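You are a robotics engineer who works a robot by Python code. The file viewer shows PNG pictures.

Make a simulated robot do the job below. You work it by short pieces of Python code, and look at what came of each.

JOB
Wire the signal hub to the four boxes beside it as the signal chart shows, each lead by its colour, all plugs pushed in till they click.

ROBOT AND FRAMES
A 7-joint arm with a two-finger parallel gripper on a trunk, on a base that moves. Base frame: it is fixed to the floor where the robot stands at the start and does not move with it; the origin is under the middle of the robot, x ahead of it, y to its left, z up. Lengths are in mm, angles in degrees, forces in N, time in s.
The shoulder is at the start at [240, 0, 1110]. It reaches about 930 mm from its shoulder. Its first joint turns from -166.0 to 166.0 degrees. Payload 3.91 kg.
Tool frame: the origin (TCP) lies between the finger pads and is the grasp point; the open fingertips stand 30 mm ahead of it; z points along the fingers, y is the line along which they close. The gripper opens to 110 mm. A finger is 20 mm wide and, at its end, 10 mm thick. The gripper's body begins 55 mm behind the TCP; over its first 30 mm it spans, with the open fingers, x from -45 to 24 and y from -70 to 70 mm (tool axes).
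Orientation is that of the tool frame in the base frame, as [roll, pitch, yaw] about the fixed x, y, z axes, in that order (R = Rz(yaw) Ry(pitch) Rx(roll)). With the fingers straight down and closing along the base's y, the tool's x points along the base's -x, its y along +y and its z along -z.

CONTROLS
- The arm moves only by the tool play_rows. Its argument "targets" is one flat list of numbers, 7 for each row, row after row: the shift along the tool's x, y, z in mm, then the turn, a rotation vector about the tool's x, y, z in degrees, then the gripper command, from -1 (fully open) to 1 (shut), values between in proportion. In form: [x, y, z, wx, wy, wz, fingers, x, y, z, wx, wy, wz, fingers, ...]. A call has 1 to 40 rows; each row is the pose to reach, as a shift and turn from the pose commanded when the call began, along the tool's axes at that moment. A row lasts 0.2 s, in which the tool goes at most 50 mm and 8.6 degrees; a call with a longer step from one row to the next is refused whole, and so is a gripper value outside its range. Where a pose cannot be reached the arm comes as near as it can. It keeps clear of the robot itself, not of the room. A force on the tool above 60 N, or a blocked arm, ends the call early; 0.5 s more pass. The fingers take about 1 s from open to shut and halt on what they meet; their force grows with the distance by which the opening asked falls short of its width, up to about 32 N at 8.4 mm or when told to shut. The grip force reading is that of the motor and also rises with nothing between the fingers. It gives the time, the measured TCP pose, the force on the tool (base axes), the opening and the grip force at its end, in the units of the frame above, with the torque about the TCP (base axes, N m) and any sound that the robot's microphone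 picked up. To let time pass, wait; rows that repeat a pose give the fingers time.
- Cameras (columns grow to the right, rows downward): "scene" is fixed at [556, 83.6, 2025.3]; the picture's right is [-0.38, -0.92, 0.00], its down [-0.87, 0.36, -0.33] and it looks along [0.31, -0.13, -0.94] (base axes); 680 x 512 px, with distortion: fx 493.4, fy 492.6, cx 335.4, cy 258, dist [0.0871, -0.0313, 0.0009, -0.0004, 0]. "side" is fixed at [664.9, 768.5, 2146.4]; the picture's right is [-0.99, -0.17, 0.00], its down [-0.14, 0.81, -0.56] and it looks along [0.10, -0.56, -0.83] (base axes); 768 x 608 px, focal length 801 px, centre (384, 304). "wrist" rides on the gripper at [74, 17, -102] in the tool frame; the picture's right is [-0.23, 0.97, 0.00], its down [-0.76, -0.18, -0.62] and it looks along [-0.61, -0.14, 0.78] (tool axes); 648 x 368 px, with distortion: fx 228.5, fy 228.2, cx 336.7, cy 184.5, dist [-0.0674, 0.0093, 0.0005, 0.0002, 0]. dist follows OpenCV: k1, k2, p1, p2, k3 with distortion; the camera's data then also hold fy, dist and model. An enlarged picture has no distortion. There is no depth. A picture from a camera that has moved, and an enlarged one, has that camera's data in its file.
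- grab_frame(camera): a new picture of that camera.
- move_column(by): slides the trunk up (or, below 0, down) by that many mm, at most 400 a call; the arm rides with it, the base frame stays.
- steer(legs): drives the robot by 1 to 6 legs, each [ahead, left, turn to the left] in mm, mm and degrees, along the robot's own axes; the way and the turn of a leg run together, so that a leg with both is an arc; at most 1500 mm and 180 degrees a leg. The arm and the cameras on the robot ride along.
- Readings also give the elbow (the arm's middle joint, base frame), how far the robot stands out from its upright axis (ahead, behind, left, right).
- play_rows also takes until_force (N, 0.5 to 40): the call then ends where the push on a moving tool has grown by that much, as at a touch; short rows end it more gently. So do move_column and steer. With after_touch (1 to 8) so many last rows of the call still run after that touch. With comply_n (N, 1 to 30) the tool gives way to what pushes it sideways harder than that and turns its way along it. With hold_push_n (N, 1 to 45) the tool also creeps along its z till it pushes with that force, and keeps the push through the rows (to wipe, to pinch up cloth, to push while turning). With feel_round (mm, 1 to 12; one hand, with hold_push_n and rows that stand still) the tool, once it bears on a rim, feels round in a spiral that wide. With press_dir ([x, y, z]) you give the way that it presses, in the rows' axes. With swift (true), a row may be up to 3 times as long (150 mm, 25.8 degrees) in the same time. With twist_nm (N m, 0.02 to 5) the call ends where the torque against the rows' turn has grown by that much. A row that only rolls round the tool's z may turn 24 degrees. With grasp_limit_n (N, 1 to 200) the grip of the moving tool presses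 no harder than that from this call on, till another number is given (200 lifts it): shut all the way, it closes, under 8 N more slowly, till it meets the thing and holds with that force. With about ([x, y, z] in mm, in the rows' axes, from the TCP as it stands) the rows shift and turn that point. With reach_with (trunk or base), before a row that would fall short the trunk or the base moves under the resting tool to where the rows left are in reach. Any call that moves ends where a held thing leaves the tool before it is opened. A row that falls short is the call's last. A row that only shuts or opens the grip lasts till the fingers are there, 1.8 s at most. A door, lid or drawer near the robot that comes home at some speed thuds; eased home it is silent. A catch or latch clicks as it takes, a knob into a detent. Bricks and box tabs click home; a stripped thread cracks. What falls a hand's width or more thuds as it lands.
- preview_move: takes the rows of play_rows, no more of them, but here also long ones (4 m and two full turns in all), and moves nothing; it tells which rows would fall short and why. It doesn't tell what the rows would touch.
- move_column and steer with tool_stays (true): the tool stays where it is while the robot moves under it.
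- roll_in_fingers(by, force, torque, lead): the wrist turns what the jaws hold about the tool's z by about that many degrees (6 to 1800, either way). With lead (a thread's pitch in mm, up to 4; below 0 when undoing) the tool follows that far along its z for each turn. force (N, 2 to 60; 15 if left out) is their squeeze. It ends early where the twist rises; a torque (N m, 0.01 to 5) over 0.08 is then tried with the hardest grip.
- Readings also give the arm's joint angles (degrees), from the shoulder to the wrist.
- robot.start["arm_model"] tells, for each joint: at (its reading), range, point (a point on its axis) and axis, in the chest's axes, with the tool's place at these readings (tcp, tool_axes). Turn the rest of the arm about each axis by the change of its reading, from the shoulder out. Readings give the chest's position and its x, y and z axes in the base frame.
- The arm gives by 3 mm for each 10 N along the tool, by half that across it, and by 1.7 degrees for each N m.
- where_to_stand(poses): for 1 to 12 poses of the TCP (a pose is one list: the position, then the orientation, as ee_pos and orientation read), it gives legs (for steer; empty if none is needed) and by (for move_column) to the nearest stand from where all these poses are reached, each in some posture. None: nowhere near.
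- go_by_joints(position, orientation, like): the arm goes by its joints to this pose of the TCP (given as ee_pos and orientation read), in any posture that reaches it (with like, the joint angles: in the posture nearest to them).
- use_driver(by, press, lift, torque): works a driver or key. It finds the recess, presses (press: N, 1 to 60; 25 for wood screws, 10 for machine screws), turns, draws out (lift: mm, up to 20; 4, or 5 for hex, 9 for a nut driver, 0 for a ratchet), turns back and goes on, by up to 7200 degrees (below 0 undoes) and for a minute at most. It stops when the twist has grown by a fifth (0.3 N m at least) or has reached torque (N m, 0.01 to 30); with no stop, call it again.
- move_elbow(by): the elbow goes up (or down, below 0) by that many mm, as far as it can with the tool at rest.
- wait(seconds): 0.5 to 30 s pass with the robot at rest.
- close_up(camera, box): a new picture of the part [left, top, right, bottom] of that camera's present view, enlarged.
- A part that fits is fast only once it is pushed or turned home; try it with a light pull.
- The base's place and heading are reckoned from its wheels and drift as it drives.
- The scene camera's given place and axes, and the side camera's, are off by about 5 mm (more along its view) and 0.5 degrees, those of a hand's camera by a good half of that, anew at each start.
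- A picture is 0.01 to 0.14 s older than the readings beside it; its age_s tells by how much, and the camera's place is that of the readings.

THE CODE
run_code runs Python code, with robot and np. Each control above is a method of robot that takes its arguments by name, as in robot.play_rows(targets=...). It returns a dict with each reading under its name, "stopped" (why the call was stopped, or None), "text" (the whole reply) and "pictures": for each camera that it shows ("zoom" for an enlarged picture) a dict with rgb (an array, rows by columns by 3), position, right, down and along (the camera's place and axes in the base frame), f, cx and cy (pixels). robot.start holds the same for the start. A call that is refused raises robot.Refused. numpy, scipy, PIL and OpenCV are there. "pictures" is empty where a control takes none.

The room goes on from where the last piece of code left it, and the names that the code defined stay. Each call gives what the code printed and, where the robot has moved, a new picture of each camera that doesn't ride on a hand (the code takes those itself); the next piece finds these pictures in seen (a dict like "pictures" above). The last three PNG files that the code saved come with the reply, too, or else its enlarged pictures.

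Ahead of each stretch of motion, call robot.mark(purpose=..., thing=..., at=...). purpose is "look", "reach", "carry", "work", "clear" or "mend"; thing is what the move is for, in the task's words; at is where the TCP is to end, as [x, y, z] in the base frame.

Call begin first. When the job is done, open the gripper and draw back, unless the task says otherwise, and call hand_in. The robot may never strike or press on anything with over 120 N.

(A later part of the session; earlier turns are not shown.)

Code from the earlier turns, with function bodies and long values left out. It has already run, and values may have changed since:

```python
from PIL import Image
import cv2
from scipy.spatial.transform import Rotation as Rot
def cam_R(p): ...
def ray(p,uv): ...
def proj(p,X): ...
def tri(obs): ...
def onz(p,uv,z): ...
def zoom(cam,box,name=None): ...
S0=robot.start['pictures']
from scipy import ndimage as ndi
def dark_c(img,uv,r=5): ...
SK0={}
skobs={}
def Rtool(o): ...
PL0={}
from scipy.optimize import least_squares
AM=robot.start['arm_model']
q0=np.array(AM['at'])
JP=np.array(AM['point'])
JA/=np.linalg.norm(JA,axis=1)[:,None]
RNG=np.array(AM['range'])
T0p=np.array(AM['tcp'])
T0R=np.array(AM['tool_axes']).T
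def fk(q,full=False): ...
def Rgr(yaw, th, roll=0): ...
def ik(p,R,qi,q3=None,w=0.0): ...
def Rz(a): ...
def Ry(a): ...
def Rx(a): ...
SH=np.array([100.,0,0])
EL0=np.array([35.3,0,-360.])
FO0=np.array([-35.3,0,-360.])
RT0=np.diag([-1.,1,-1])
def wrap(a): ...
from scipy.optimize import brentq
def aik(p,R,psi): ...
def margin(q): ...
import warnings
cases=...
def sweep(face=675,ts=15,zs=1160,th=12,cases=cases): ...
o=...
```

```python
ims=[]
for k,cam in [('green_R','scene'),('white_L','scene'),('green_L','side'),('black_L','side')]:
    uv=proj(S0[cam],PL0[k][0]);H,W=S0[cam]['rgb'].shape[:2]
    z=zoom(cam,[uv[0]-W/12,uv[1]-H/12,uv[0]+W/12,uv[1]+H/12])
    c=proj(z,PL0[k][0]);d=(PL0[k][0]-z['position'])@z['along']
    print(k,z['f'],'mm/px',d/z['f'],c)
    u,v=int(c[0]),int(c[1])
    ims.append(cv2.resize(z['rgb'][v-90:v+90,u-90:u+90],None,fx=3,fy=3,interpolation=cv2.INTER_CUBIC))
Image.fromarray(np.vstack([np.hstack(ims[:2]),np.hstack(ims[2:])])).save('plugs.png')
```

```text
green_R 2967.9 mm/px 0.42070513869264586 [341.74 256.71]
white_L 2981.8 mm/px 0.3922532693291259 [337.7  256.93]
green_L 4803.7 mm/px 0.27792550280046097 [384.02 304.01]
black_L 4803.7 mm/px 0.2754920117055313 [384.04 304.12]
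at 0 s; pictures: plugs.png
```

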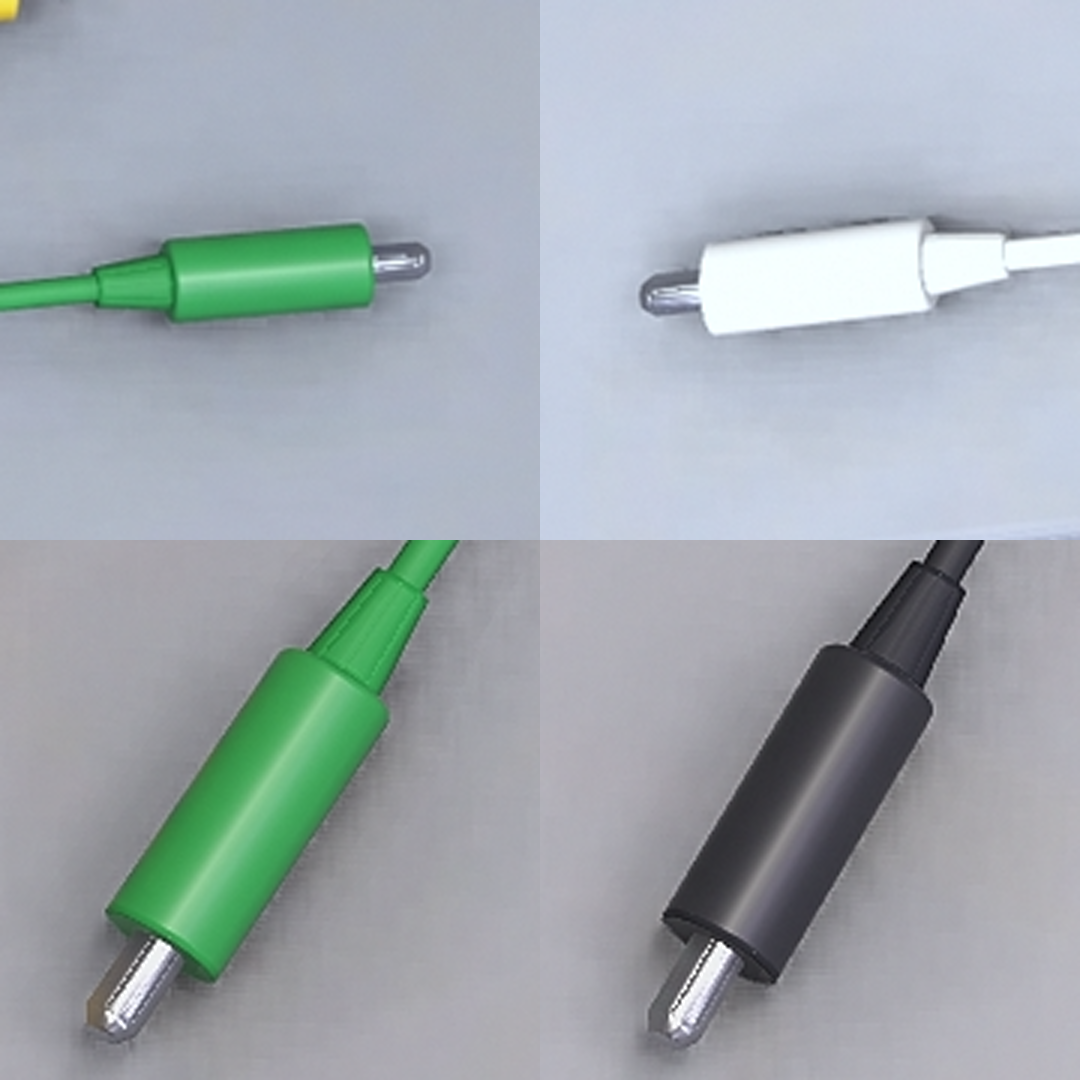

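```python
from scipy.optimize import minimize
from scipy.spatial import ConvexHull
_ang=np.linspace(0,2*np.pi,28,endpoint=False)
def pin_proj(p,X):
    c=(X-p['position'])@cam_R(p).T
    return np.c_[p['f']*c[:,0]/c[:,2]+p['cx'],p['f']*c[:,1]/c[:,2]+p['cy']]
def circ(c,a,s,r):
    e1=np.cross(a,[0,0,1.]);e1/=np.linalg.norm(e1);e2=np.cross(a,e1)
    return c+a*s+r*(np.outer(np.cos(_ang),e1)+np.outer(np.sin(_ang),e2))
PARTS={'body':[(-14,5.6),(-13.5,6),(13.5,6),(14,5.6)],'cone':[(-14,4.2),(-24,2.7)],'pin':[(14,2.9),(22,2.9),(24,1.5)]}
def plug_polys(p,c,a):
    out={}
    for k,l in PARTS.items():
        uv=pin_proj(p,np.vstack([circ(c,a,s,r) for s,r in l]))
        out[k]=uv[ConvexHull(uv).vertices]
    return out
def resamp(poly,n):
    q=np.vstack([poly,poly[:1]]);d=np.r_[0,np.cumsum(np.linalg.norm(np.diff(q,axis=0),axis=1))]
    s=(np.arange(n)+.5)*d[-1]/n;i=np.clip(np.searchsorted(d,s)-1,0,len(poly)-1)
    t=q[i+1]-q[i];L=np.linalg.norm(t,axis=1)[:,None];t=t/L
    return q[i]+t*(s-d[i])[:,None],np.c_[t[:,1],-t[:,0]],d[-1]/n
def samp(img,uv):
    return np.stack([ndi.map_coordinates(img[...,k],[uv[:,1],uv[:,0]],order=1,mode='nearest') for k in range(3)],1)
def plug_score(p,img,c,a,dl,parts=('body','cone')):
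    P=plug_polys(p,c,a);s=0
    for k,n in (('body',90),('cone',30),('pin',30)):
        if k not in parts: continue
        pt,nr,_=resamp(P[k],n)
        d=np.linalg.norm(samp(img,pt+nr*dl)-samp(img,pt-nr*dl),axis=1)
        s+=np.sum(np.sqrt(d+4))
    return s
def dirv(yaw,pit=0): return np.array([np.cos(np.radians(yaw))*np.cos(np.radians(pit)),np.sin(np.radians(yaw))*np.cos(np.radians(pit)),np.sin(np.radians(pit))])
def fit_plug(p,c0,yaw0,rng=3,yr=8,parts=('body','cone')):
    # plug lying level at the height of c0
    mmpx=((c0-p['position'])@p['along'])/p['f'];im=p['rgb'].astype(np.float32)
    x=np.zeros(3)
    for j,sg in enumerate((1.0,0.45,0.2)):
        s=max(sg/mmpx,0.7);img=cv2.GaussianBlur(im,(0,0),s)
        f=lambda x:-plug_score(p,img,c0+[x[0],x[1],0],dirv(yaw0+x[2]*3),s,parts)
        if j==0:
            g=[np.array([i,k,l/3]) for i in np.arange(-rng,rng+.1,1.5) for k in np.arange(-rng,rng+.1,1.5) for l in (-yr,0,yr)]
            x=min(g,key=f)
        r=minimize(f,x,method='Nelder-Mead',options=dict(initial_simplex=np.vstack([x,x+np.eye(3)*sg]),xatol=.02,fatol=.01));x=r.x
    return c0+[x[0],x[1],0],yaw0+x[2]*3,-r.fun
def overlay(p,c,a,half=None,size=300,marks=()):
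    uv=pin_proj(p,c[None])[0];mmpx=((c-p['position'])@p['along'])/p['f'];half=(half or 32)/mmpx;k=size/(2*half)
    M=np.array([[k,0,size/2-k*uv[0]],[0,k,size/2-k*uv[1]]])
    im=cv2.warpAffine(p['rgb'],M,(size,size),flags=cv2.INTER_CUBIC)
    for poly in plug_polys(p,c,a).values():
        pt,_,_=resamp(poly,36)
        for q in pt@M[:,:2].T+M[:,2]: cv2.circle(im,tuple(np.round(q*8).astype(int)),7,(255,0,255),-1,cv2.LINE_AA,3)
    for X in marks:
        q=pin_proj(p,np.array(X)[None])[0]@M[:,:2].T+M[:,2];cv2.drawMarker(im,tuple(np.round(q).astype(int)),(0,255,0),cv2.MARKER_CROSS,8,1)
    return im
def zoom_at(cam,X,k=6,base=None):
    p=base or S0[cam];uv=proj(p,X);H,W=p['rgb'].shape[:2];w,h=W/k/2,H/k/2
    u=np.clip(uv[0],w,W-w);v=np.clip(uv[1],h,H-h)
    return zoom(cam,[u-w,v-h,u+w,v+h])
import time;t0=time.time()
plfit={};tiles=[]
for k,(c,t) in PL0.items():
    d=t-c;yaw=np.degrees(np.arctan2(d[1],d[0]));plfit[k]=[]
    for cam in('scene','side'):
        z=zoom_at(cam,c);c1,y1,s=fit_plug(z,c,yaw)
        plfit[k].append((z,pin_proj(z,c1[None])[0],y1));tiles.append(overlay(z,c1,dirv(y1),size=200))
    print(k,*tri([o[:2] for o in plfit[k]]),[round(o[2],1) for o in plfit[k]])
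Image.fromarray(np.vstack([np.hstack(tiles[i:i+6]) for i in range(0,36,6)])).save('fits.png');print(time.time()-t0)
```

```text
teal_L [1213.51  334.64  835.87] [2.35 2.35] [np.float64(68.1), np.float64(67.6)]
red_L [1056.16  183.4   841.23] [1.38 1.38] [np.float64(73.7), np.float64(73.2)]
yellow_L [1114.02  406.17  835.01] [1.96 1.96] [np.float64(71.9), np.float64(71.9)]
green_L [1053.72  379.03  835.88] [1.56 1.56] [np.float64(72.5), np.float64(72.2)]
purple_L [913.4  143.6  836.83] [0.66 0.66] [np.float64(73.5), np.float64(73.2)]
black_L [944.6  382.79 833.05] [1.07 1.07] [np.float64(73.6), np.float64(73.3)]
orange_L [877.19 257.83 839.85] [0.49 0.49] [np.float64(73.3), np.float64(73.2)]
blue_L [819.94 166.12 842.28] [0.05 0.05] [np.float64(74.5), np.float64(74.1)]
white_L [829.56 367.93 836.21] [0.42 0.42] [np.float64(74.0), np.float64(73.4)]
teal_R [ 940.33 -319.4   842.64] [0.3 0.3] [np.float64(-112.7), np.float64(-112.9)]
red_R [ 852.85 -491.46  845.56] [0.36 0.36] [np.float64(-106.4), np.float64(-107.0)]
yellow_R [ 894.44 -267.74  843.1 ] [0.06 0.06] [np.float64(-107.3), np.float64(-107.4)]
green_R [ 836.22 -294.67  842.86] [0.24 0.24] [np.float64(-107.6), np.float64(-108.1)]
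purple_R [ 706.52 -529.93  846.29] [1.16 1.16] [np.float64(-106.8), np.float64(-107.1)]
black_R [ 741.47 -296.12  842.84] [0.73 0.73] [np.float64(-106.3), np.float64(-106.7)]
orange_R [ 676.48 -419.05  844.67] [1.19 1.19] [np.float64(-106.4), np.float64(-106.4)]
blue_R [ 627.77 -512.74  844.19] [1.49 1.49] [np.float64(-106.0), np.float64(-106.0)]
white_R [ 631.3  -311.62  842.9 ] [1.25 1.25] [np.float64(-106.0), np.float64(-106.2)]
42.78947854042053
at 0 s; pictures: fits.png
```

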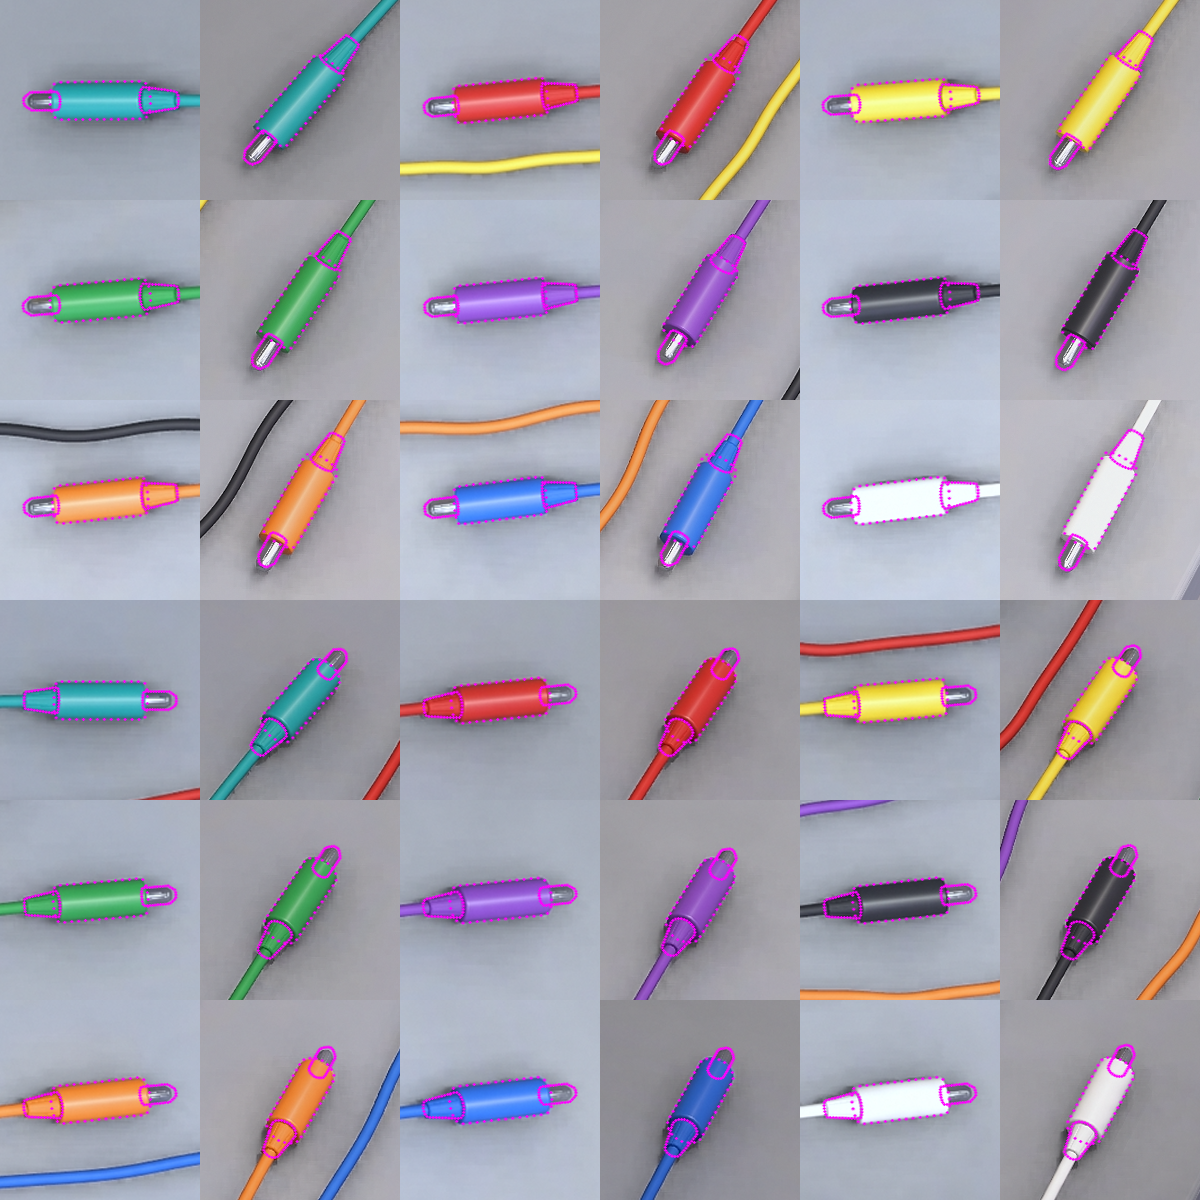

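```python
def corr(p,x,p0=None):
    # apply a pose correction (shift, rotvec deg) to a picture's camera
    q=dict(p);R=Rot.from_rotvec(np.radians(x[3:6])).as_matrix()
    q['position']=p['position']+x[:3]
    U,_,Vt=np.linalg.svd(cam_R(p));M=(U@Vt)@R.T
    q['right'],q['down'],q['along']=M
    return q
names=list(SK0);pn=list(PL0)
oth=[k for k in names if k[0]!='H']
def unpack(x):
    H5=x[12:15];yaw=x[15];pitch=x[16];zp=x[17]
    n=dirv(yaw);t=dirv(yaw+90)
    S={f'H{i}':H5+t*pitch*(5-i) for i in range(1,10)}
    for i,k in enumerate(oth): S[k]=H5+t*x[18+i]
    P={k:np.r_[x[27+2*i:29+2*i],zp] for i,k in enumerate(pn)}
    return S,P
def res(x):
    S,P=unpack(x);r=[]
    for k in names:
        for j,(p,uv) in enumerate(skobs[k]):
            q=corr(p,x[6*j:6*j+6]);r+=list((pin_proj(q,S[k][None])[0]-uv)*1400/p['f']/0.25)
    for k in pn:
        for j,(p,uv,_) in enumerate(plfit[k]):
            q=corr(p,x[6*j:6*j+6]);r+=list((pin_proj(q,P[k][None])[0]-uv)*1400/p['f']/0.4)
    for j in(0,6): r+=list(x[j:j+3]/4)+list(x[j+3:j+6]/0.35)
    return np.array(r)
tt=dirv(73)
x0=np.r_[np.zeros(12),SK0['H5'],-17,36,840,[(SK0[k]-SK0['H5'])@tt for k in oth],np.ravel([PL0[k][0][:2] for k in pn])]
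sol=least_squares(res,x0,loss='soft_l1');xb=sol.x
print(xb[:12],'\nH5',xb[12:15],'yaw,pitch,zplug',xb[15:18],dict(zip(oth,xb[18:27].round(2))))
r=res(xb);print(np.round(r[:72]*.25,2).reshape(-1,4).T);print(np.round(r[72:144]*.4,2).reshape(-1,4).T)
CC={'scene':xb[:6].copy(),'side':xb[6:12].copy()}
SKW,PLW=unpack(xb);YW=xb[15];NW=dirv(YW);TW=dirv(YW+90);H5W=xb[12:15].copy();ZP=xb[17]
for k in pn: print(k,PLW[k],'w,t',-(PLW[k]-H5W)@NW,(PLW[k]-H5W)@TW)
scc=corr(S0['scene'],CC['scene'])
for uv in [(110,392),(370,366),(622,338)]: X=onz(scc,uv,ZP-6);print(X,X@NW,X@TW)
print(H5W@NW,H5W@TW)
```

```text
[-5.17  0.12  3.41 -0.05 -0.61  0.08  5.17 -0.12 -3.41 -0.11 -0.02  0.27] 
H5 [1113.04 -178.36  873.39] yaw,pitch,zplug [-16.37  36.41 840.27] {'LR': np.float64(412.77), 'LG': np.float64(366.17), 'FRUN': np.float64(281.36), 'FRDY': np.float64(234.51), 'DS': np.float64(-231.76), 'DOK': np.float64(-278.13), 'DF': np.float64(-324.39), 'JL': np.float64(-406.45), 'JR': np.float64(-452.85)}
[[-0.32  0.    0.02 -0.03  0.    0.06  0.03 -0.02 -0.13  0.12 -0.1   0.08  0.12 -0.06 -0.07  0.14 -0.02  0.07]
 [ 0.03 -0.06 -0.01 -0.01 -0.03 -0.02 -0.06 -0.03  0.   -0.01  0.04  0.    0.03  0.    0.02 -0.04  0.02 -0.01]
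 [ 0.15 -0.02 -0.08  0.04  0.12 -0.02  0.02 -0.01 -0.04  0.02 -0.02  0.03  0.02  0.03  0.03 -0.15 -0.01 -0.07]
 [-0.25  0.   -0.02 -0.01 -0.14  0.13  0.05  0.08  0.07  0.05  0.09  0.04  0.02 -0.1  -0.13  0.22 -0.05  0.11]]
[[ 0.13  0.96  0.03  0.12 -0.52 -1.1   0.68  1.03 -0.01 -0.34 -0.18 -0.17 -0.2   0.04 -0.1   0.07 -0.02  0.07]
 [ 0.14  0.05 -0.02  0.01 -0.05 -0.04  0.02  0.07  0.   -0.03 -0.01  0.01 -0.01  0.01  0.02  0.02  0.04  0.04]
 [-0.18 -0.3   0.   -0.07  0.29  0.26 -0.24 -0.41  0.    0.29  0.16  0.11  0.17 -0.05  0.06 -0.09 -0.03 -0.12]
 [ 0.03  0.72  0.04  0.1  -0.51 -0.6   0.68  0.97 -0.01 -0.55 -0.31 -0.26 -0.31  0.07 -0.17  0.08 -0.07  0.07]]
teal_L [1221.05  335.99  840.27] w,t 41.33523873572054 523.9468393063588
red_L [1065.74  183.39  840.27] w,t 147.33722565945232 333.75873267777916
yellow_L [1120.74  407.18  840.27] w,t 157.64239088310515 563.9743219768972
green_L [1060.8   379.85  840.27] w,t 207.44723226994083 520.860099215546
purple_L [921.49 143.85 840.27] w,t 274.6035301083083 255.1652998821518
black_L [951.   383.38 840.27] w,t 313.79177855025375 493.3043001533056
orange_L [885.41 257.79 840.27] w,t 341.3255858245439 354.313603603202
blue_L [828.72 165.32 840.27] w,t 369.66267059593883 249.61334230268918
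white_L [836.71 367.9  840.27] w,t 419.0889578703659 446.2392155425935
teal_R [ 951.58 -322.95  840.27] w,t 114.16626977401756 -184.23039826112336
red_R [ 864.72 -498.03  840.27] w,t 148.15747044519352 -376.69113647925826
yellow_R [ 905.34 -271.09  840.27] w,t 173.14729919336582 -147.5029587909035
green_R [ 846.79 -298.13  840.27] w,t 221.69804917342938 -189.9500289380884
purple_R [ 717.5  -537.1   840.27] w,t 278.3957584989494 -455.6710934337439
black_R [ 751.56 -299.58  840.27] w,t 312.66136931007355 -218.17982302526175
orange_R [ 686.8  -424.26  840.27] w,t 339.66006068064587 -356.0588974887283
blue_R [ 638.08 -518.31  840.27] w,t 359.9001135882057 -460.0265021827787
white_R [ 641.   -315.19  840.27] w,t 414.34596708872914 -264.31864144911737
[849.71 525.53 834.27] 667.1448552324049 743.7106717047237
[670.22 -50.42 834.27] 657.2587295017039 140.52426688918484
[ 507.43 -629.28  834.27] 664.222787071668 -460.7550099918993
1118.189133272581 142.57045507371595
at 0 s; pictures: none, as the robot has not moved
```

```python
D=(293*NW+164*TW)[:2]-np.array([2.7,-0.1]);turn=YW+0.1
v=Rz(-turn/2+0.1)[:2,:2]@D/np.sinc(np.radians(turn)/2/np.pi)
print(D,v,turn)
robot.mark(purpose='reach',thing='teal lead, left plug',at=[float(a) for a in PLW['teal_L']+[0,0,25]])
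r=robot.steer(legs=[[float(v[0]),float(v[1]),float(turn)]]);print(r['text'])
```

```text
[324.64  74.87] [311.62 121.01] -16.270264736058202
time: 2.5
ee_pos: [571.1, -336.3, 1177.0]
orientation: [-179.9, 0.1, 163.0]
wrist_force: [0.3, 0.6, 0.7]
moment: [-0.04, 0.0, 0.0]
opening: 109.7
finger_force: 0.0
joint angles: [3.4, 111.3, 56.7, 117.3, 54.4, 106.7, 47.5]
elbow: [848.4, -141.2, 1260.1]
trunk travel left (down, up): [-625.0, 57.0]
robot x, y, heading: [323.1, 71.3, -16.9]
stands out: [642.0, 340.0, 340.0, 388.0]
chest position: [455.9, 31.2, 1109.8]
chest axes: [[0.9567, -0.2912, -0.0002], [0.2912, 0.9567, -0.0001], [0.0003, 0.0, 1.0]]
at 2 s; pictures: scene, side
```

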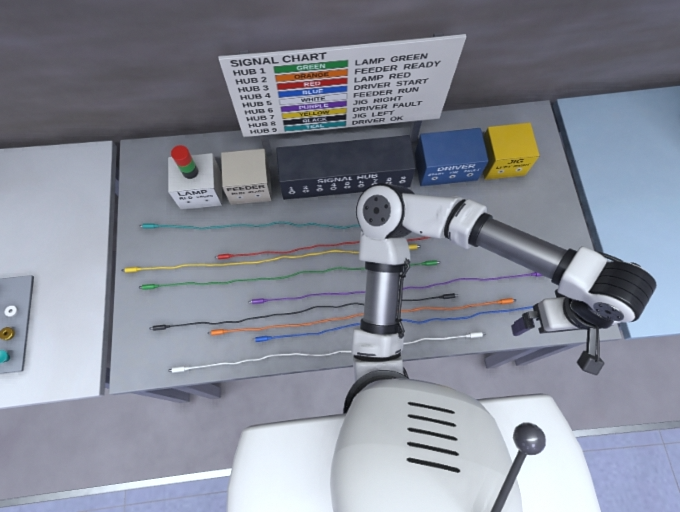

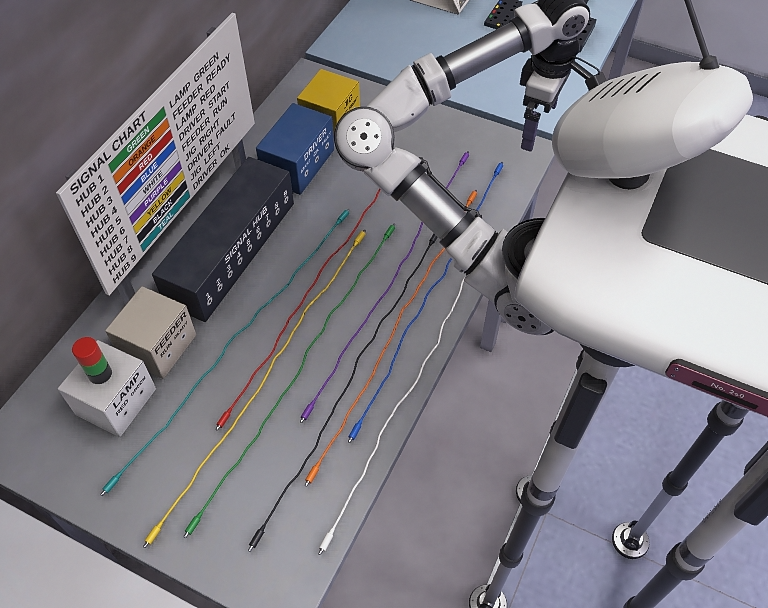

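```python
ST=r
def chest(st): return np.array(st['chest position']),np.array(st['chest axes']).T
def W2(w,t,h): return H5W*[1,1,0]-NW*w+TW*t+[0,0,ZP-6+h]
def toW(X): X=np.array(X);return np.array([-(X-H5W)@NW,(X-H5W)@TW,X[2]-ZP+6])
cp,cR=chest(ST);qn=np.array(ST['joint angles'])
for w,t,h,yaw,psi in [(120,440,180,80,65),(200,300,200,70,65),(70,520,110,84,65)]:
    p=W2(w,t,h);R=Rgr(YW+yaw,14)
    q=aik(cR.T@(p-cp),cR.T@R,psi)[1][1];print('target',np.round(q))
    for s in np.linspace(0,1,11):
        a,b,pts,_=fk(qn+(q-qn)*s,True)
        print(round(s,1),np.round(toW(cR@a+cp)),np.round(b[:,2],2),'elbow',np.round(toW(cR@pts[3]+cp)),'cam',np.round(toW(cR@(a+b@[74,17,-102])+cp)))
```

```text
target [ -78.  113.  104.   78. -102.  -79.  -78.]
0.0 [ 475. -304.  343.] [-0. -0. -1.] elbow [264. -37. 424.] cam [ 548. -287.  445.]
0.1 [ 487. -323.  351.] [-0.42 -0.09 -0.9 ] elbow [259.   8. 423.] cam [ 511. -327.  476.]
0.2 [ 463. -359.  391.] [-0.68 -0.35 -0.64] elbow [261.  54. 422.] cam [ 426. -363.  513.]
0.3 [ 381. -392.  444.] [-0.65 -0.69 -0.3 ] elbow [269.  99. 421.] cam [ 295. -366.  534.]
0.4 [ 242. -390.  484.] [-0.31 -0.95 -0.02] elbow [283. 143. 419.] cam [ 147. -315.  523.]
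0.5 [  76. -320.  491.] [ 0.22 -0.97  0.1 ] elbow [304. 185. 418.] cam [  23. -205.  479.]
0.6 [ -66. -178.  457.] [ 0.71 -0.71  0.03] elbow [330. 224. 416.] cam [-42. -61. 414.]
0.7 [-138.   12.  389.] [ 0.94 -0.27 -0.21] elbow [362. 259. 415.] cam [-41.  83. 347.]
0.8 [-117.  204.  305.] [ 0.84  0.14 -0.52] elbow [399. 290. 413.] cam [  9. 201. 296.]
0.9 [-19. 355. 229.] [ 0.48  0.34 -0.81] elbow [440. 315. 412.] cam [ 81. 286. 267.]
1.0 [120. 440. 180.] [ 0.04  0.24 -0.97] elbow [484. 334. 410.] cam [153. 348. 261.]
target [ -93.  119.   90.  112. -103.  -79.  -90.]
0.0 [ 475. -304.  343.] [-0. -0. -1.] elbow [264. -37. 424.] cam [ 548. -287.  445.]
0.1 [ 496. -307.  346.] [-0.39 -0.07 -0.92] elbow [261.  17. 427.] cam [ 525. -312.  470.]
0.2 [ 494. -327.  378.] [-0.66 -0.29 -0.69] elbow [267.  70. 430.] cam [ 464. -338.  501.]
0.3 [ 447. -355.  426.] [-0.69 -0.61 -0.39] elbow [282. 122. 433.] cam [ 363. -344.  521.]
0.4 [ 346. -365.  467.] [-0.44 -0.89 -0.11] elbow [305. 170. 435.] cam [ 242. -309.  513.]
0.5 [ 211. -329.  481.] [ 0.02 -1.    0.03] elbow [335. 214. 438.] cam [ 137. -226.  475.]
0.6 [  81. -233.  458.] [ 0.52 -0.85 -0.01] elbow [373. 253. 441.] cam [  79. -112.  417.]
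0.7 [ -1. -85. 399.] [ 0.84 -0.5  -0.22] elbow [416. 284. 443.] cam [ 78.   6. 357.]
0.8 [ -3.  78. 321.] [ 0.85 -0.08 -0.53] elbow [463. 308. 446.] cam [121. 103. 311.]
0.9 [ 73. 217. 247.] [ 0.55  0.2  -0.81] elbow [514. 323. 449.] cam [185. 170. 286.]
1.0 [200. 300. 200.] [ 0.08  0.23 -0.97] elbow [567. 330. 451.] cam [249. 215. 281.]
target [ -64.  102.  112.   47. -101.  -77.  -66.]
0.0 [ 475. -304.  343.] [-0. -0. -1.] elbow [264. -37. 424.] cam [ 548. -287.  445.]
0.1 [ 478. -337.  356.] [-0.46 -0.1  -0.88] elbow [257.  -0. 416.] cam [ 497. -339.  482.]
0.2 [ 435. -384.  401.] [-0.71 -0.4  -0.58] elbow [254.  38. 408.] cam [ 391. -381.  520.]
0.3 [ 323. -419.  452.] [-0.62 -0.75 -0.22] elbow [256.  77. 400.] cam [ 235. -381.  535.]
0.4 [ 153. -402.  483.] [-0.21 -0.98  0.06] elbow [262. 116. 392.] cam [  66. -315.  513.]
0.5 [ -32. -304.  473.] [ 0.36 -0.92  0.16] elbow [274. 155. 383.] cam [ -68. -184.  454.]
0.6 [-174. -130.  419.] [ 0.81 -0.58  0.05] elbow [290. 192. 374.] cam [-131.  -19.  374.]
0.7 [-229.   85.  333.] [ 0.97 -0.11 -0.22] elbow [311. 228. 366.] cam [-122.  141.  295.]
0.8 [-187.  288.  239.] [ 0.79  0.27 -0.55] elbow [337. 261. 357.] cam [-61. 269. 234.]
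0.9 [-73. 438. 160.] [ 0.41  0.4  -0.82] elbow [367. 291. 348.] cam [ 19. 359. 200.]
1.0 [ 70. 520. 110.] [ 0.02  0.24 -0.97] elbow [401. 317. 339.] cam [ 97. 426. 191.]
at 2 s; pictures: none, as the robot has not moved
```

```python
def eul(R): return [float(a) for a in Rot.from_matrix(R).as_euler('xyz',degrees=True)]
def fl(v): return [float(a) for a in v]
p=W2(230,300,200);R=Rgr(YW+70,14)
q=aik(cR.T@(p-cp),cR.T@R,70)[1][1];print(np.round(q))
try:
    r=robot.go_by_joints(position=fl(p),orientation=eul(R),like=fl(q));ST=r;print(r['text'])
except robot.Refused as e: print('refused',e)
```

```text
[ -98.  115.   85.  117. -100.  -82.  -91.]
time: 7.8
ee_pos: [978.2, 174.3, 1034.3]
orientation: [-179.8, 14.0, -126.3]
wrist_force: [0.1, 1.0, -0.3]
moment: [0.0, 0.01, 0.02]
opening: 109.7
finger_force: 0.1
joint angles: [-97.8, 112.3, 83.7, 117.1, -98.6, -85.2, -91.4]
elbow: [638.8, 324.1, 1250.4]
trunk travel left (down, up): [-625.0, 57.0]
robot x, y, heading: [323.6, 71.3, -16.9]
stands out: [667.0, 340.0, 407.0, 340.0]
chest position: [456.1, 31.1, 1110.1]
chest axes: [[0.9566, -0.2914, 0.0], [0.2914, 0.9566, 0.0], [0.0, 0.0, 1.0]]
at 8 s; pictures: scene, side
```

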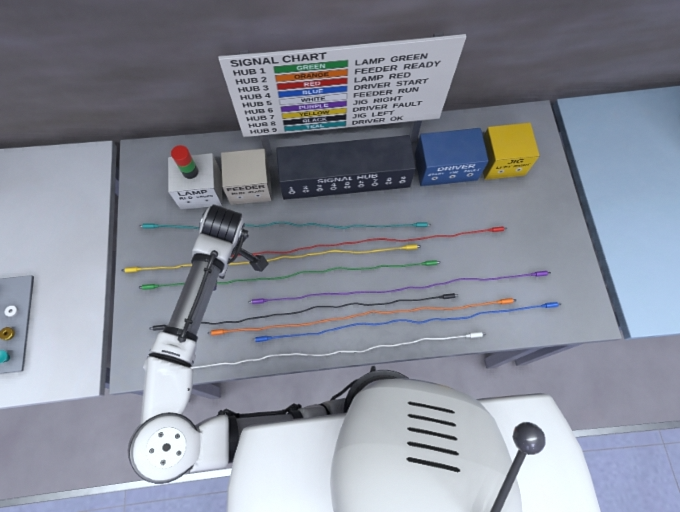

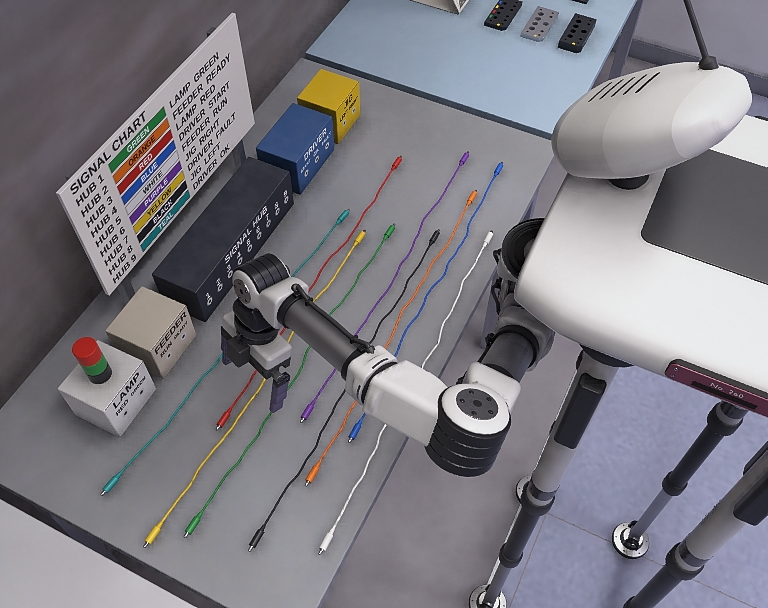

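```python
def wframe():
    r=robot.grab_frame(camera='wrist');p=r['pictures']['wrist'];p['P']=np.array(r['ee_pos']) if 'ee_pos' in r else np.array(ST['ee_pos']);p['R']=Rtool(r['orientation'] if 'orientation' in r else ST['orientation'])
    return r,p
r,wf=wframe();print(r.keys());print(r['text'])
print((wf['position']-wf['P'])@wf['R'],np.round(cam_R(wf)@wf['R'],4).tolist())
im=cv2.resize(wf['rgb'],None,fx=2,fy=2,interpolation=cv2.INTER_CUBIC)
for k,X in list(PLW.items())+list(SKW.items()):
    if (X-wf['position'])@wf['along']>50:
        uv=proj(wf,X)*2+.5
        if 0<uv[0]<1296 and 0<uv[1]<736: cv2.drawMarker(im,tuple(uv.astype(int)),(255,0,255),cv2.MARKER_CROSS,10,1);print(k,uv/2)
Image.fromarray(im).save('w.png')
```

```text
dict_keys(['stopped', 'text', 'taken', 'pictures'])
taken
[  73.62   18.1  -102.93] [[-0.2263, 0.974, 0.0008], [-0.7624, -0.1766, -0.6226], [-0.6062, -0.1414, 0.7827]]
teal_L [313.99 194.86]
red_L [291.24 101.41]
yellow_L [372.91 183.94]
green_L [387.63 161.71]
black_L [444.27 123.98]
orange_L [440.38  27.39]
white_L [518.36  61.54]
H1 [62.22 64.76]
H2 [11.53 32.66]
LR [256.17 188.94]
LG [233.97 175.  ]
FRUN [183.64 143.07]
FRDY [148.8  120.71]
at 8 s; pictures: w.png
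```

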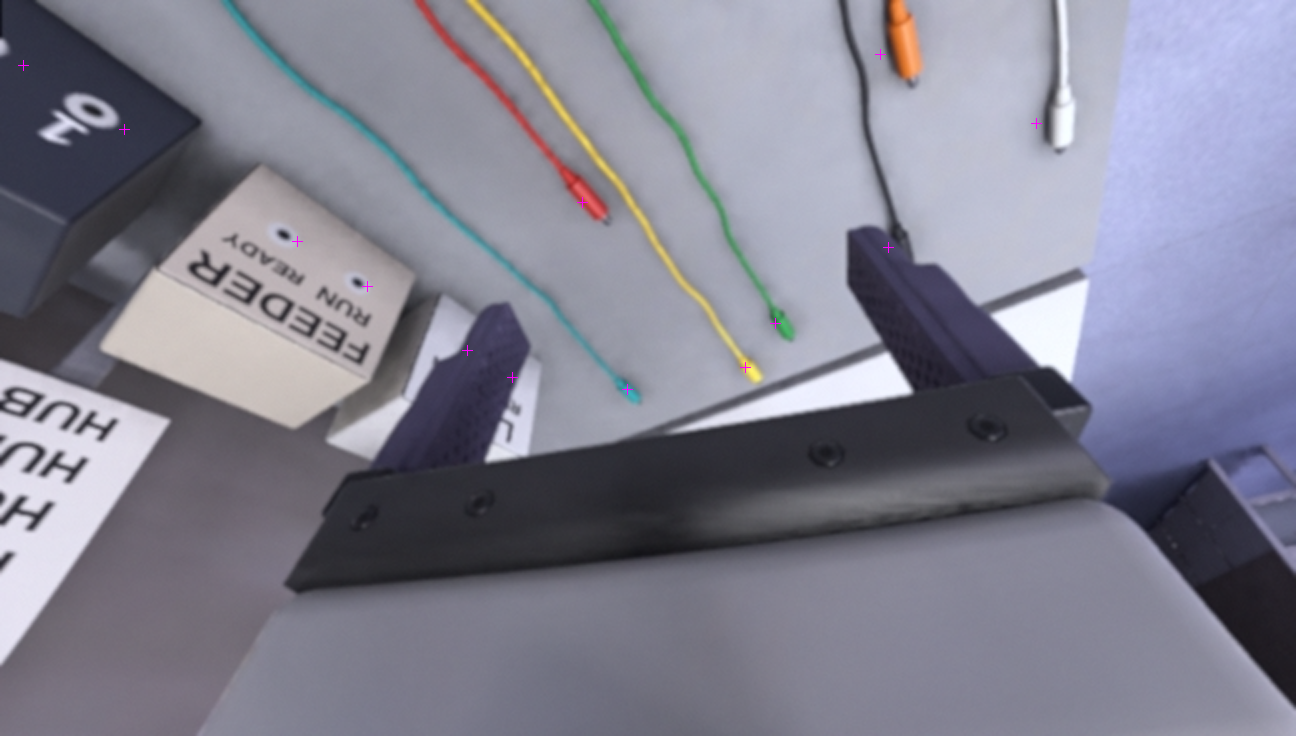

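```python
def zoom_px(cam,uv,k=6,shape=(368,648)):
    H,W=shape;w,h=W/k/2,H/k/2
    u=np.clip(uv[0],w,W-w);v=np.clip(uv[1],h,H-h)
    return zoom(cam,[u-w,v-h,u+w,v+h])
guess={'teal_L':(314.5,195.5),'red_L':(294,99.5),'yellow_L':(375,185),'green_L':(391,163),'orange_L':(453,24),'white_L':(530.5,62)}
gs={'H1':(45,55),'FRDY':(141.5,117),'FRUN':(178.5,141)}
tiles=[];wobs0={}
for k,uv in guess.items():
    z=zoom_px('wrist',uv);c=onz(wf,uv,858.)
    c1,y1,s=fit_plug(z,c,np.mean([o[2] for o in plfit[k]]),rng=3,yr=4);tiles.append(overlay(z,c1,dirv(y1),size=300))
    wobs0[k]=(z,pin_proj(z,c1[None])[0]);print(k,c1,y1,s,PLW[k])
def ring_c(z,uv,rad):
    # centre of the dark hole inside the light ring
    g=cv2.GaussianBlur(z['rgb'].astype(np.float32).mean(2),(0,0),0.8);u,v=uv;R=int(rad)
    x0,y0=max(int(u)-R,0),max(int(v)-R,0);sub=g[y0:int(v)+R+1,x0:int(u)+R+1]
    best=None
    th=(np.percentile(sub,92)+np.percentile(sub,1))/2
    lab,n=ndi.label(sub<th)
    for i in range(1,n+1):
        m=lab==i
        if m[0].any() or m[-1].any() or m[:,0].any() or m[:,-1].any() or m.sum()<8: continue
        yy,xx=np.nonzero(m);c=np.array([xx.mean()+x0,yy.mean()+y0]);d=np.linalg.norm(c-uv)
        if best is None or d<best[0]: best=(d,c,m.sum())
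    return best
for k,uv in gs.items():
    z=zoom_px('wrist',uv,4);u=pin_proj(z,(wf['position']+300*ray(wf,uv))[None])[0]
    b=ring_c(z,u,60);print(k,u,b);wobs0[k]=(z,b[1])
    im=z['rgb'].copy();cv2.drawMarker(im,tuple(np.round(b[1]).astype(int)),(0,255,0),cv2.MARKER_CROSS,8,1)
    tiles.append(cv2.warpAffine(im,np.array([[2,0,150-2*b[1][0]],[0,2,150-2*b[1][1]]]),(300,300)))
Image.fromarray(np.vstack([np.hstack(tiles[i:i+3]) for i in range(0,9,3)])).save('fits.png')
```

```text
teal_L [1203.2   324.66  858.  ] 66.90512324587013 659.4026489257812 [1221.05  335.99  840.27]
red_L [1050.75  179.24  858.  ] 72.7190014303537 699.9771118164062 [1065.74  183.39  840.27]
yellow_L [1106.82  395.56  858.  ] 71.4481575982719 768.3118286132812 [1120.74  407.18  840.27]
green_L [1048.46  369.54  858.  ] 73.30142182339316 636.8307495117188 [1060.8   379.85  840.27]
orange_L [876.09 254.49 858.  ] 72.98067393221577 805.0224609375 [885.41 257.79 840.27]
white_L [830.17 362.21 858.  ] 73.12773692180899 873.9901123046875 [836.71 367.9  840.27]
H1 [181.03 180.49] (np.float64(4.1012084242174724), array([185.13, 180.54]), np.int64(696))
FRDY [342.63 195.53] (np.float64(1.105074143999704), array([343.28, 196.43]), np.int64(326))
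FRUN [341.93 194.09] (np.float64(1.1592836259778447), array([342.57, 195.06]), np.int64(250))
at 8 s; pictures: fits.png
```

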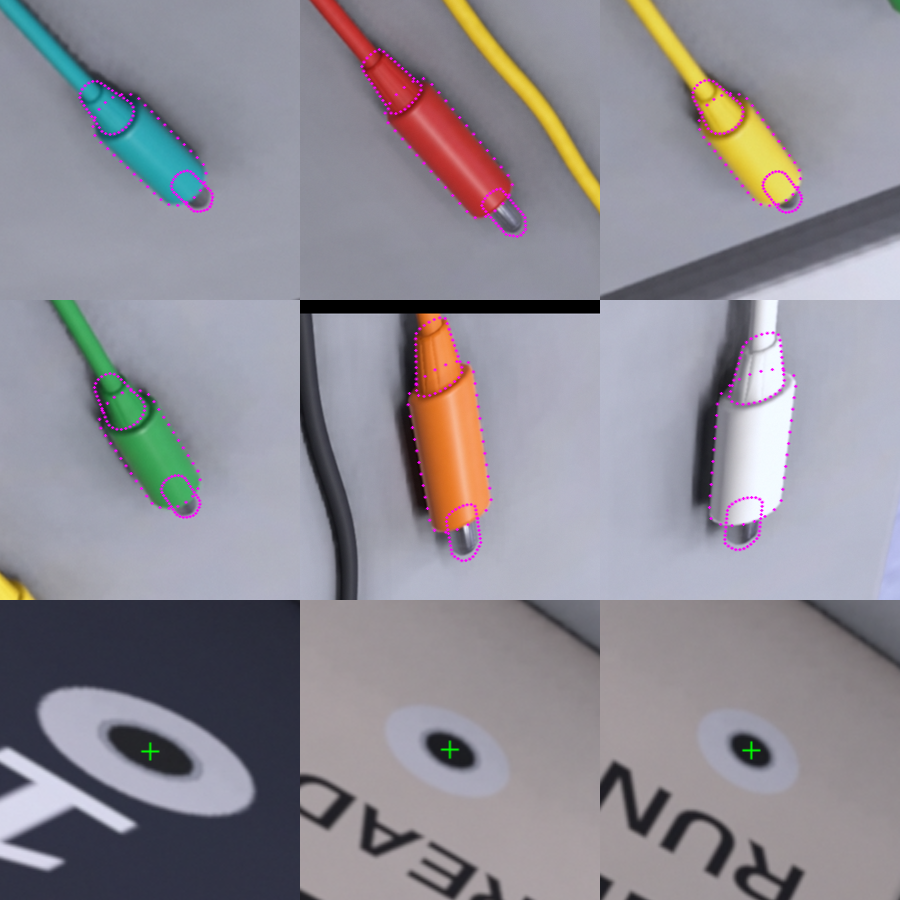

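```python
def wcorr(p,x):
    # correction given in the camera's own axes
    q=dict(p);U,_,Vt=np.linalg.svd(cam_R(p));M=U@Vt
    q['position']=p['position']+x[:3]@M
    q['right'],q['down'],q['along']=Rot.from_rotvec(np.radians(x[3:6])).as_matrix()@M
    return q
WOBS=[dict(wobs0)]   # one dict per wrist stop: name -> (picture, uv)
def ba(x0,pitch_prior=None):
    nW=len(WOBS)
    def res(x):
        S,P=unpack(x);r=[]
        cs=[corr(S0[c],x[6*j:6*j+6]) for j,c in enumerate(('scene','side'))]
        def pr(q,p,X):
            c=cam_R(q)@(X-q['position']);return np.array([p['f']*c[0]/c[2]+p['cx'],p['f']*c[1]/c[2]+p['cy']]),c[2]/p['f']
        for k in names:
            for j,(p,uv) in enumerate(skobs[k]):
                a,m=pr(cs[j],p,S[k]);r+=list((a-uv)*m/0.15)
        for k in pn:
            for j,(p,uv,_) in enumerate(plfit[k]):
                a,m=pr(cs[j],p,P[k]);r+=list((a-uv)*m/0.5)
        od=x[63:66];wc=x[66:72]
        for j,c in enumerate(('scene','side')):
            arm=S0[c]['position']-[323,71,0]
            d=x[6*j:6*j+3]-np.r_[od[:2],0]-np.cross([0,0,np.radians(od[2])],arm)
            r+=list(d/4)+list((x[6*j+3:6*j+6]-[0,0,od[2]])/0.35)
        r+=list(od/[5,5,.5])+list(wc[:3]/2)+list(wc[3:]/.2)
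        wr=[]
        for i,ob in enumerate(WOBS):
            e=x[72+6*i:78+6*i];r+=list(e[:3]/.4)+list(e[3:]/.08)
            q=wcorr(next(iter(ob.values()))[0],wc+e)
            for k,(p,uv) in ob.items():
                a,m=pr(q,p,S[k] if k in S else P[k]);wr+=list((a-uv)*m);r+=list((a-uv)*m/(0.2 if k in S else 0.5))
        if pitch_prior: r.append((x[16]-pitch_prior[0])/pitch_prior[1])
        res.wr=np.array(wr);return np.array(r)
    x0=np.r_[x0,np.zeros(72+6*nW-len(x0))]
    s=least_squares(res,x0,loss='soft_l1');res(s.x)
    cov=np.linalg.inv(s.jac.T@s.jac);sd=np.sqrt(np.diag(cov));x=s.x
    print('cams',x[:12],'\nH5',x[12:15],sd[12:15],'yaw,pitch,zplug',x[15:18],sd[15:18],'odo',x[63:66],'wrist',x[66:72],'\nwres',res.wr)
    return x
x1=ba(xb)
x2=ba(x1,(36,0.05))
```

```text
cams [-11.4    4.86   5.17  -0.01  -0.52  -0.7    6.37  -4.76  -3.65  -0.1    0.04  -0.51] 
H5 [1094.74 -177.07  888.01] [2.71 2.85 2.69] yaw,pitch,zplug [-17.16  35.97 855.39] [0.26 0.18 2.83] odo [-3.12  1.61 -0.6 ] wrist [-0.48  0.02  0.18  0.19 -0.19 -0.02] 
wres [-0.16  0.22 -0.1  -0.12 -0.23  0.05  0.14  0.16  0.08 -0.19  0.01 -0.05  0.04  0.06 -0.1  -0.07  0.1   0.  ]
cams [-11.73   4.86   5.79  -0.01  -0.52  -0.7    6.08  -4.22  -3.    -0.1    0.03  -0.51] 
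H5 [1094.93 -177.34  887.71] [2.49 2.42 2.07] yaw,pitch,zplug [-17.15  36.   855.05] [0.26 0.05 2.05] odo [-3.25  1.82 -0.59] wrist [-0.52 -0.06  0.24  0.19 -0.19 -0.02] 
wres [-0.16  0.22 -0.1  -0.12 -0.23  0.05  0.14  0.16  0.08 -0.2   0.01 -0.06  0.04  0.06 -0.11 -0.07  0.1   0.  ]
at 8 s; pictures: none, as the robot has not moved
```

```python
def setmodel(x):
    global SKW,PLW,YW,NW,TW,H5W,ZP,CC,WC,XB
    XB=x.copy();SKW,PLW=unpack(x);YW=x[15];NW=dirv(YW);TW=dirv(YW+90);H5W=x[12:15].copy();ZP=x[17]
    CC={'scene':x[:6].copy(),'side':x[6:12].copy()};WC=x[66:72].copy()
setmodel(x2)
fz=[zoom_px('wrist',(255,165)),zoom_px('wrist',(435,128))]
out=[]
for z in fz:
    im=(255*(z['rgb']/255.)**0.55).astype(np.uint8)
    out.append(cv2.resize(im[34:334,174:474],None,fx=2,fy=2,interpolation=cv2.INTER_CUBIC))
Image.fromarray(np.hstack(out)).save('f.png')
for z in fz: print(z['f'],z['cx'],z['cy'])
```

```text
1324.6 808.9 302.9
1298.2 -252.5 518.1
at 8 s; pictures: f.png
```

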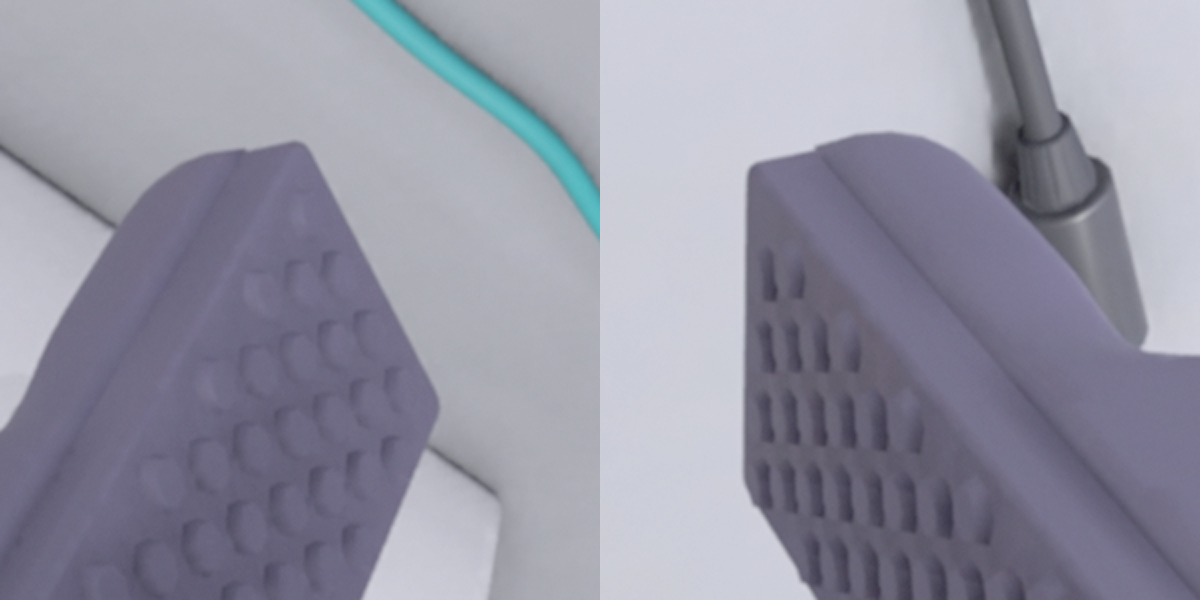

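```python
HE_R=np.array([[-0.2271,0.9738,0.0],[-0.7618,-0.1777,-0.6230],[-0.6066,-0.1414,0.7823]]);U,_,Vt=np.linalg.svd(HE_R);HE_R=U@Vt
HE_p=np.array([74.,17,-102])
FOBS=[(fz[0],(324.5,103),(10,-54.85,30)),(fz[0],(395,236.5),(-10,-54.85,30)),(fz[1],(248.5,116.5),(10,54.85,30)),(fz[1],(246,276.5),(-10,54.85,30))]
def toolcam(p,wc):
    q=dict(p);q['position']=HE_p;q['right'],q['down'],q['along']=HE_R;return wcorr(q,wc)
def fres(wc):
    r=[]
    for p,uv,X in FOBS:
        q=toolcam(p,wc);X=np.array(X,float);r+=list((pin_proj(q,X[None])[0]-uv)*((X-q['position'])@q['along'])/p['f'])
    return np.array(r)
print(fres(np.zeros(6)),fres(WC))
s=least_squares(lambda w:np.r_[fres(w)/.3,w[:3]/2,w[3:]/.2],np.zeros(6));print(s.x,fres(s.x))
```

```text
[ 0.23  2.27  0.46  2.77 -1.38  2.1  -1.23  2.75] [ 0.06  1.78  0.3   2.29 -1.25  1.64 -1.17  2.28]
[-0.48  1.82  1.88  0.12 -0.04  0.12] [-0.05 -0.27  0.25  0.41 -0.15 -0.48 -0.06  0.39]
at 8 s; pictures: none, as the robot has not moved
```

```python
def ba(x0,pitch_prior=(36,0.03),verbose=True):
    nW=len(WOBS)
    def res(x):
        S,P=unpack(x);r=[]
        cs=[corr(S0[c],x[6*j:6*j+6]) for j,c in enumerate(('scene','side'))]
        cs=[(cam_R(q),q['position']) for q in cs]
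        def pr(q,p,X):
            c=q[0]@(X-q[1]);return np.array([p['f']*c[0]/c[2]+p['cx'],p['f']*c[1]/c[2]+p['cy']]),c[2]/p['f']
        for k in names:
            for j,(p,uv) in enumerate(skobs[k]):
                a,m=pr(cs[j],p,S[k]);r+=list((a-uv)*m/0.15)
        for k in pn:
            for j,(p,uv,_) in enumerate(plfit[k]):
                a,m=pr(cs[j],p,P[k]);r+=list((a-uv)*m/0.5)
        od=x[63:66];wc=x[66:72]
        for j,c in enumerate(('scene','side')):
            arm=S0[c]['position']-[323,71,0]
            d=x[6*j:6*j+3]-np.r_[od[:2],0]-np.cross([0,0,np.radians(od[2])],arm)
            r+=list(d/4)+list((x[6*j+3:6*j+6]-[0,0,od[2]])/0.35)
        r+=list(od/[5,5,.5])+list(wc[:3]/2)+list(wc[3:]/.2)+list(fres(wc)/.3)
        wr=[];es=[]
        for i,ob in enumerate(WOBS):
            e=x[72+6*i:78+6*i];r+=list(e[:3]/.6)+list(e[3:]/.1);es.append(e)
            q=wcorr(next(iter(ob.values()))[0],wc+e);q=(cam_R(q),q['position'])
            for k,(p,uv) in ob.items():
                a,m=pr(q,p,S[k] if k in S else P[k]);wr+=list((a-uv)*m);r+=list((a-uv)*m/(0.15 if k in S else 0.4))
        r.append((x[16]-pitch_prior[0])/pitch_prior[1])
        res.wr=np.array(wr);res.es=np.array(es);return np.array(r)
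    x0=np.r_[x0,np.zeros(72+6*nW-len(x0))]
    s=least_squares(res,x0,loss='soft_l1',max_nfev=40,x_scale='jac');res(s.x)
    cov=np.linalg.inv(s.jac.T@s.jac);sd=np.sqrt(np.diag(cov));x=s.x
    if verbose: print('H5',x[12:15],sd[12:15],'yaw,pitch,zplug',x[15:18],sd[15:18],'odo',x[63:66],'wrist',x[66:72],'\nwres',res.wr,'\n',res.es)
    return x
setmodel(ba(XB))
from scipy.spatial.transform import Slerp
from scipy.interpolate import CubicSpline,PchipInterpolator
def gcmd(op): return float(np.clip(1-2*op/110.,-1,1))
CMD=[p.copy(),R.copy()];GR=-1.
def mkrows(poses,grips,base=None):
    P,R=base or CMD;t=[]
    for (p,r),g in zip(poses,grips):
        t+=fl(R.T@(p-P))+fl(np.degrees(Rot.from_matrix(R.T@r).as_rotvec()))+[float(g)]
    return t
def path(pts,R1,vmax=46.,wmax=8.0,rot=(0.,1.),R0=None,P0=None,rad=60,acc=16.,vend=None):
    # corner-rounded path through pts, turning from R0 to R1 over the part rot of the time
    P0=CMD[0] if P0 is None else P0;R0=CMD[1] if R0 is None else R0
    pts=[np.array(P0,float)]+[np.array(a,float) for a in pts];cur=[pts[0]]
    for a,b,c in zip(pts,pts[1:],pts[2:]):
        la,lc=np.linalg.norm(b-a),np.linalg.norm(c-b)
        s=b+(a-b)/la*min(rad,la*(0.8 if a is pts[0] else .5));e=b+(c-b)/lc*min(rad,lc*(0.8 if c is pts[-1] else .5))
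        cur+=[(1-u)**2*s+2*u*(1-u)*b+u*u*e for u in np.linspace(0,1,15)]
    cur=np.array(cur+[pts[-1]]);d=np.r_[0,np.cumsum(np.linalg.norm(np.diff(cur,axis=0),axis=1)+1e-9)];L=d[-1]
    rv=Rot.from_matrix(R0.T@R1).as_rotvec();ang=np.degrees(np.linalg.norm(rv))
    def prof(u,k):  # trapezoid with ramps k
        u=np.clip(u,0,1);v=1/(1-k)
        return np.where(u<k,v*u*u/(2*k),np.where(u>1-k,1-v*(1-u)**2/(2*k),v*(u-k/2)))
    for n in range(2,80):
        u=np.arange(n+1)/n;k=min(.5,3./n);s=prof(u,k)*L
        m=(rot[1]-rot[0])*n;a=prof((u-rot[0])/(rot[1]-rot[0]),min(.5,1.5/m))
        ds=np.diff(s)
        if ds.max()<=vmax and np.diff(a).max()*ang<=wmax and np.abs(np.diff(np.r_[0,ds,0])).max()<=acc: break
    return [(np.array([np.interp(x,d,cur[:,i]) for i in range(3)]),R0@Rot.from_rotvec(rv*y).as_matrix()) for x,y in zip(s[1:],a[1:])]
def brief(r):
    print('t',r['time'],'stop',r['stopped'],'W',np.round(toW(r['ee_pos']),1),'F',r['wrist_force'],'M',r['moment'],'open',r['opening'],'ff',r['finger_force'],'q',np.round(r['joint angles']).astype(int).tolist(),'trunk',r['trunk travel left (down, up)'][1])
    known=('time','ee_pos','orientation','wrist_force','moment','opening','finger_force','joint angles','elbow','trunk','robot x','stands','chest')
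    for l in r['text'].split('\n'):
        if not l.startswith(known): print('   >',l)
def play(poses,grips=None,**kw):
    global CMD,GR,ST
    if grips is None: grips=[GR]*len(poses)
    if np.isscalar(grips): grips=[grips]*len(poses)
    r=robot.play_rows(targets=mkrows(poses,grips),**kw);ST=r;GR=grips[-1]
    if r['stopped'] or any(k in kw for k in('hold_push_n','comply_n')): CMD=[np.array(r['ee_pos'],float),poses[-1][1].copy()]
    else: CMD=[poses[-1][0].copy(),poses[-1][1].copy()]
    brief(r);return r
def preview(poses,grips=None):
    r=robot.preview_move(targets=mkrows(poses,grips or [GR]*len(poses)));print(r['text']);return r
def grasp_pose(c,yaw,th,back=2.0,clr=0.8):
    R=Rgr(yaw,th);tip=np.array(c,float)-dirv(yaw)*back;tip[2]=c[2]-6+clr+10*np.sin(np.radians(th))
    return tip-30*R[:,2],R
print(CMD[0],ST['ee_pos'])
YAW0={k:np.mean([o[2] for o in plfit[k]])-0.8 for k in pn}
gp,gR=grasp_pose(PLW['teal_L'],YAW0['teal_L'],14)
hov=gp+[0,0,35]
ps=path([W2(75,520,130),hov],gR,rot=(0,.8));print(len(ps),[np.round(toW(a)).tolist() for a,b in ps])
preview(ps+[(gp,gR)])
```

```text
H5 [1097.53 -175.99  888.04] [1.61 1.   0.91] yaw,pitch,zplug [-17.08  36.   855.31] [0.24 0.03 0.88] odo [-2.22  2.16 -0.54] wrist [-1.11  1.58  1.9   0.21 -0.24  0.04] 
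wres [-0.15  0.15 -0.07 -0.09 -0.21  0.01  0.11  0.13  0.07 -0.13  0.02 -0.02  0.02  0.05 -0.08 -0.05  0.09 -0.01] 
 [[-0.04 -0.02  0.02  0.02 -0.04 -0.01]]
[ 976.92  174.3  1034.27] [978.2, 174.3, 1034.3]
11 [[215.0, 305.0, 184.0], [204.0, 322.0, 179.0], [186.0, 350.0, 172.0], [164.0, 383.0, 164.0], [142.0, 416.0, 156.0], [121.0, 450.0, 148.0], [99.0, 483.0, 138.0], [74.0, 507.0, 118.0], [55.0, 512.0, 91.0], [45.0, 510.0, 73.0], [42.0, 509.0, 67.0]]
every row is in reach
at 8 s; pictures: scene, side
```

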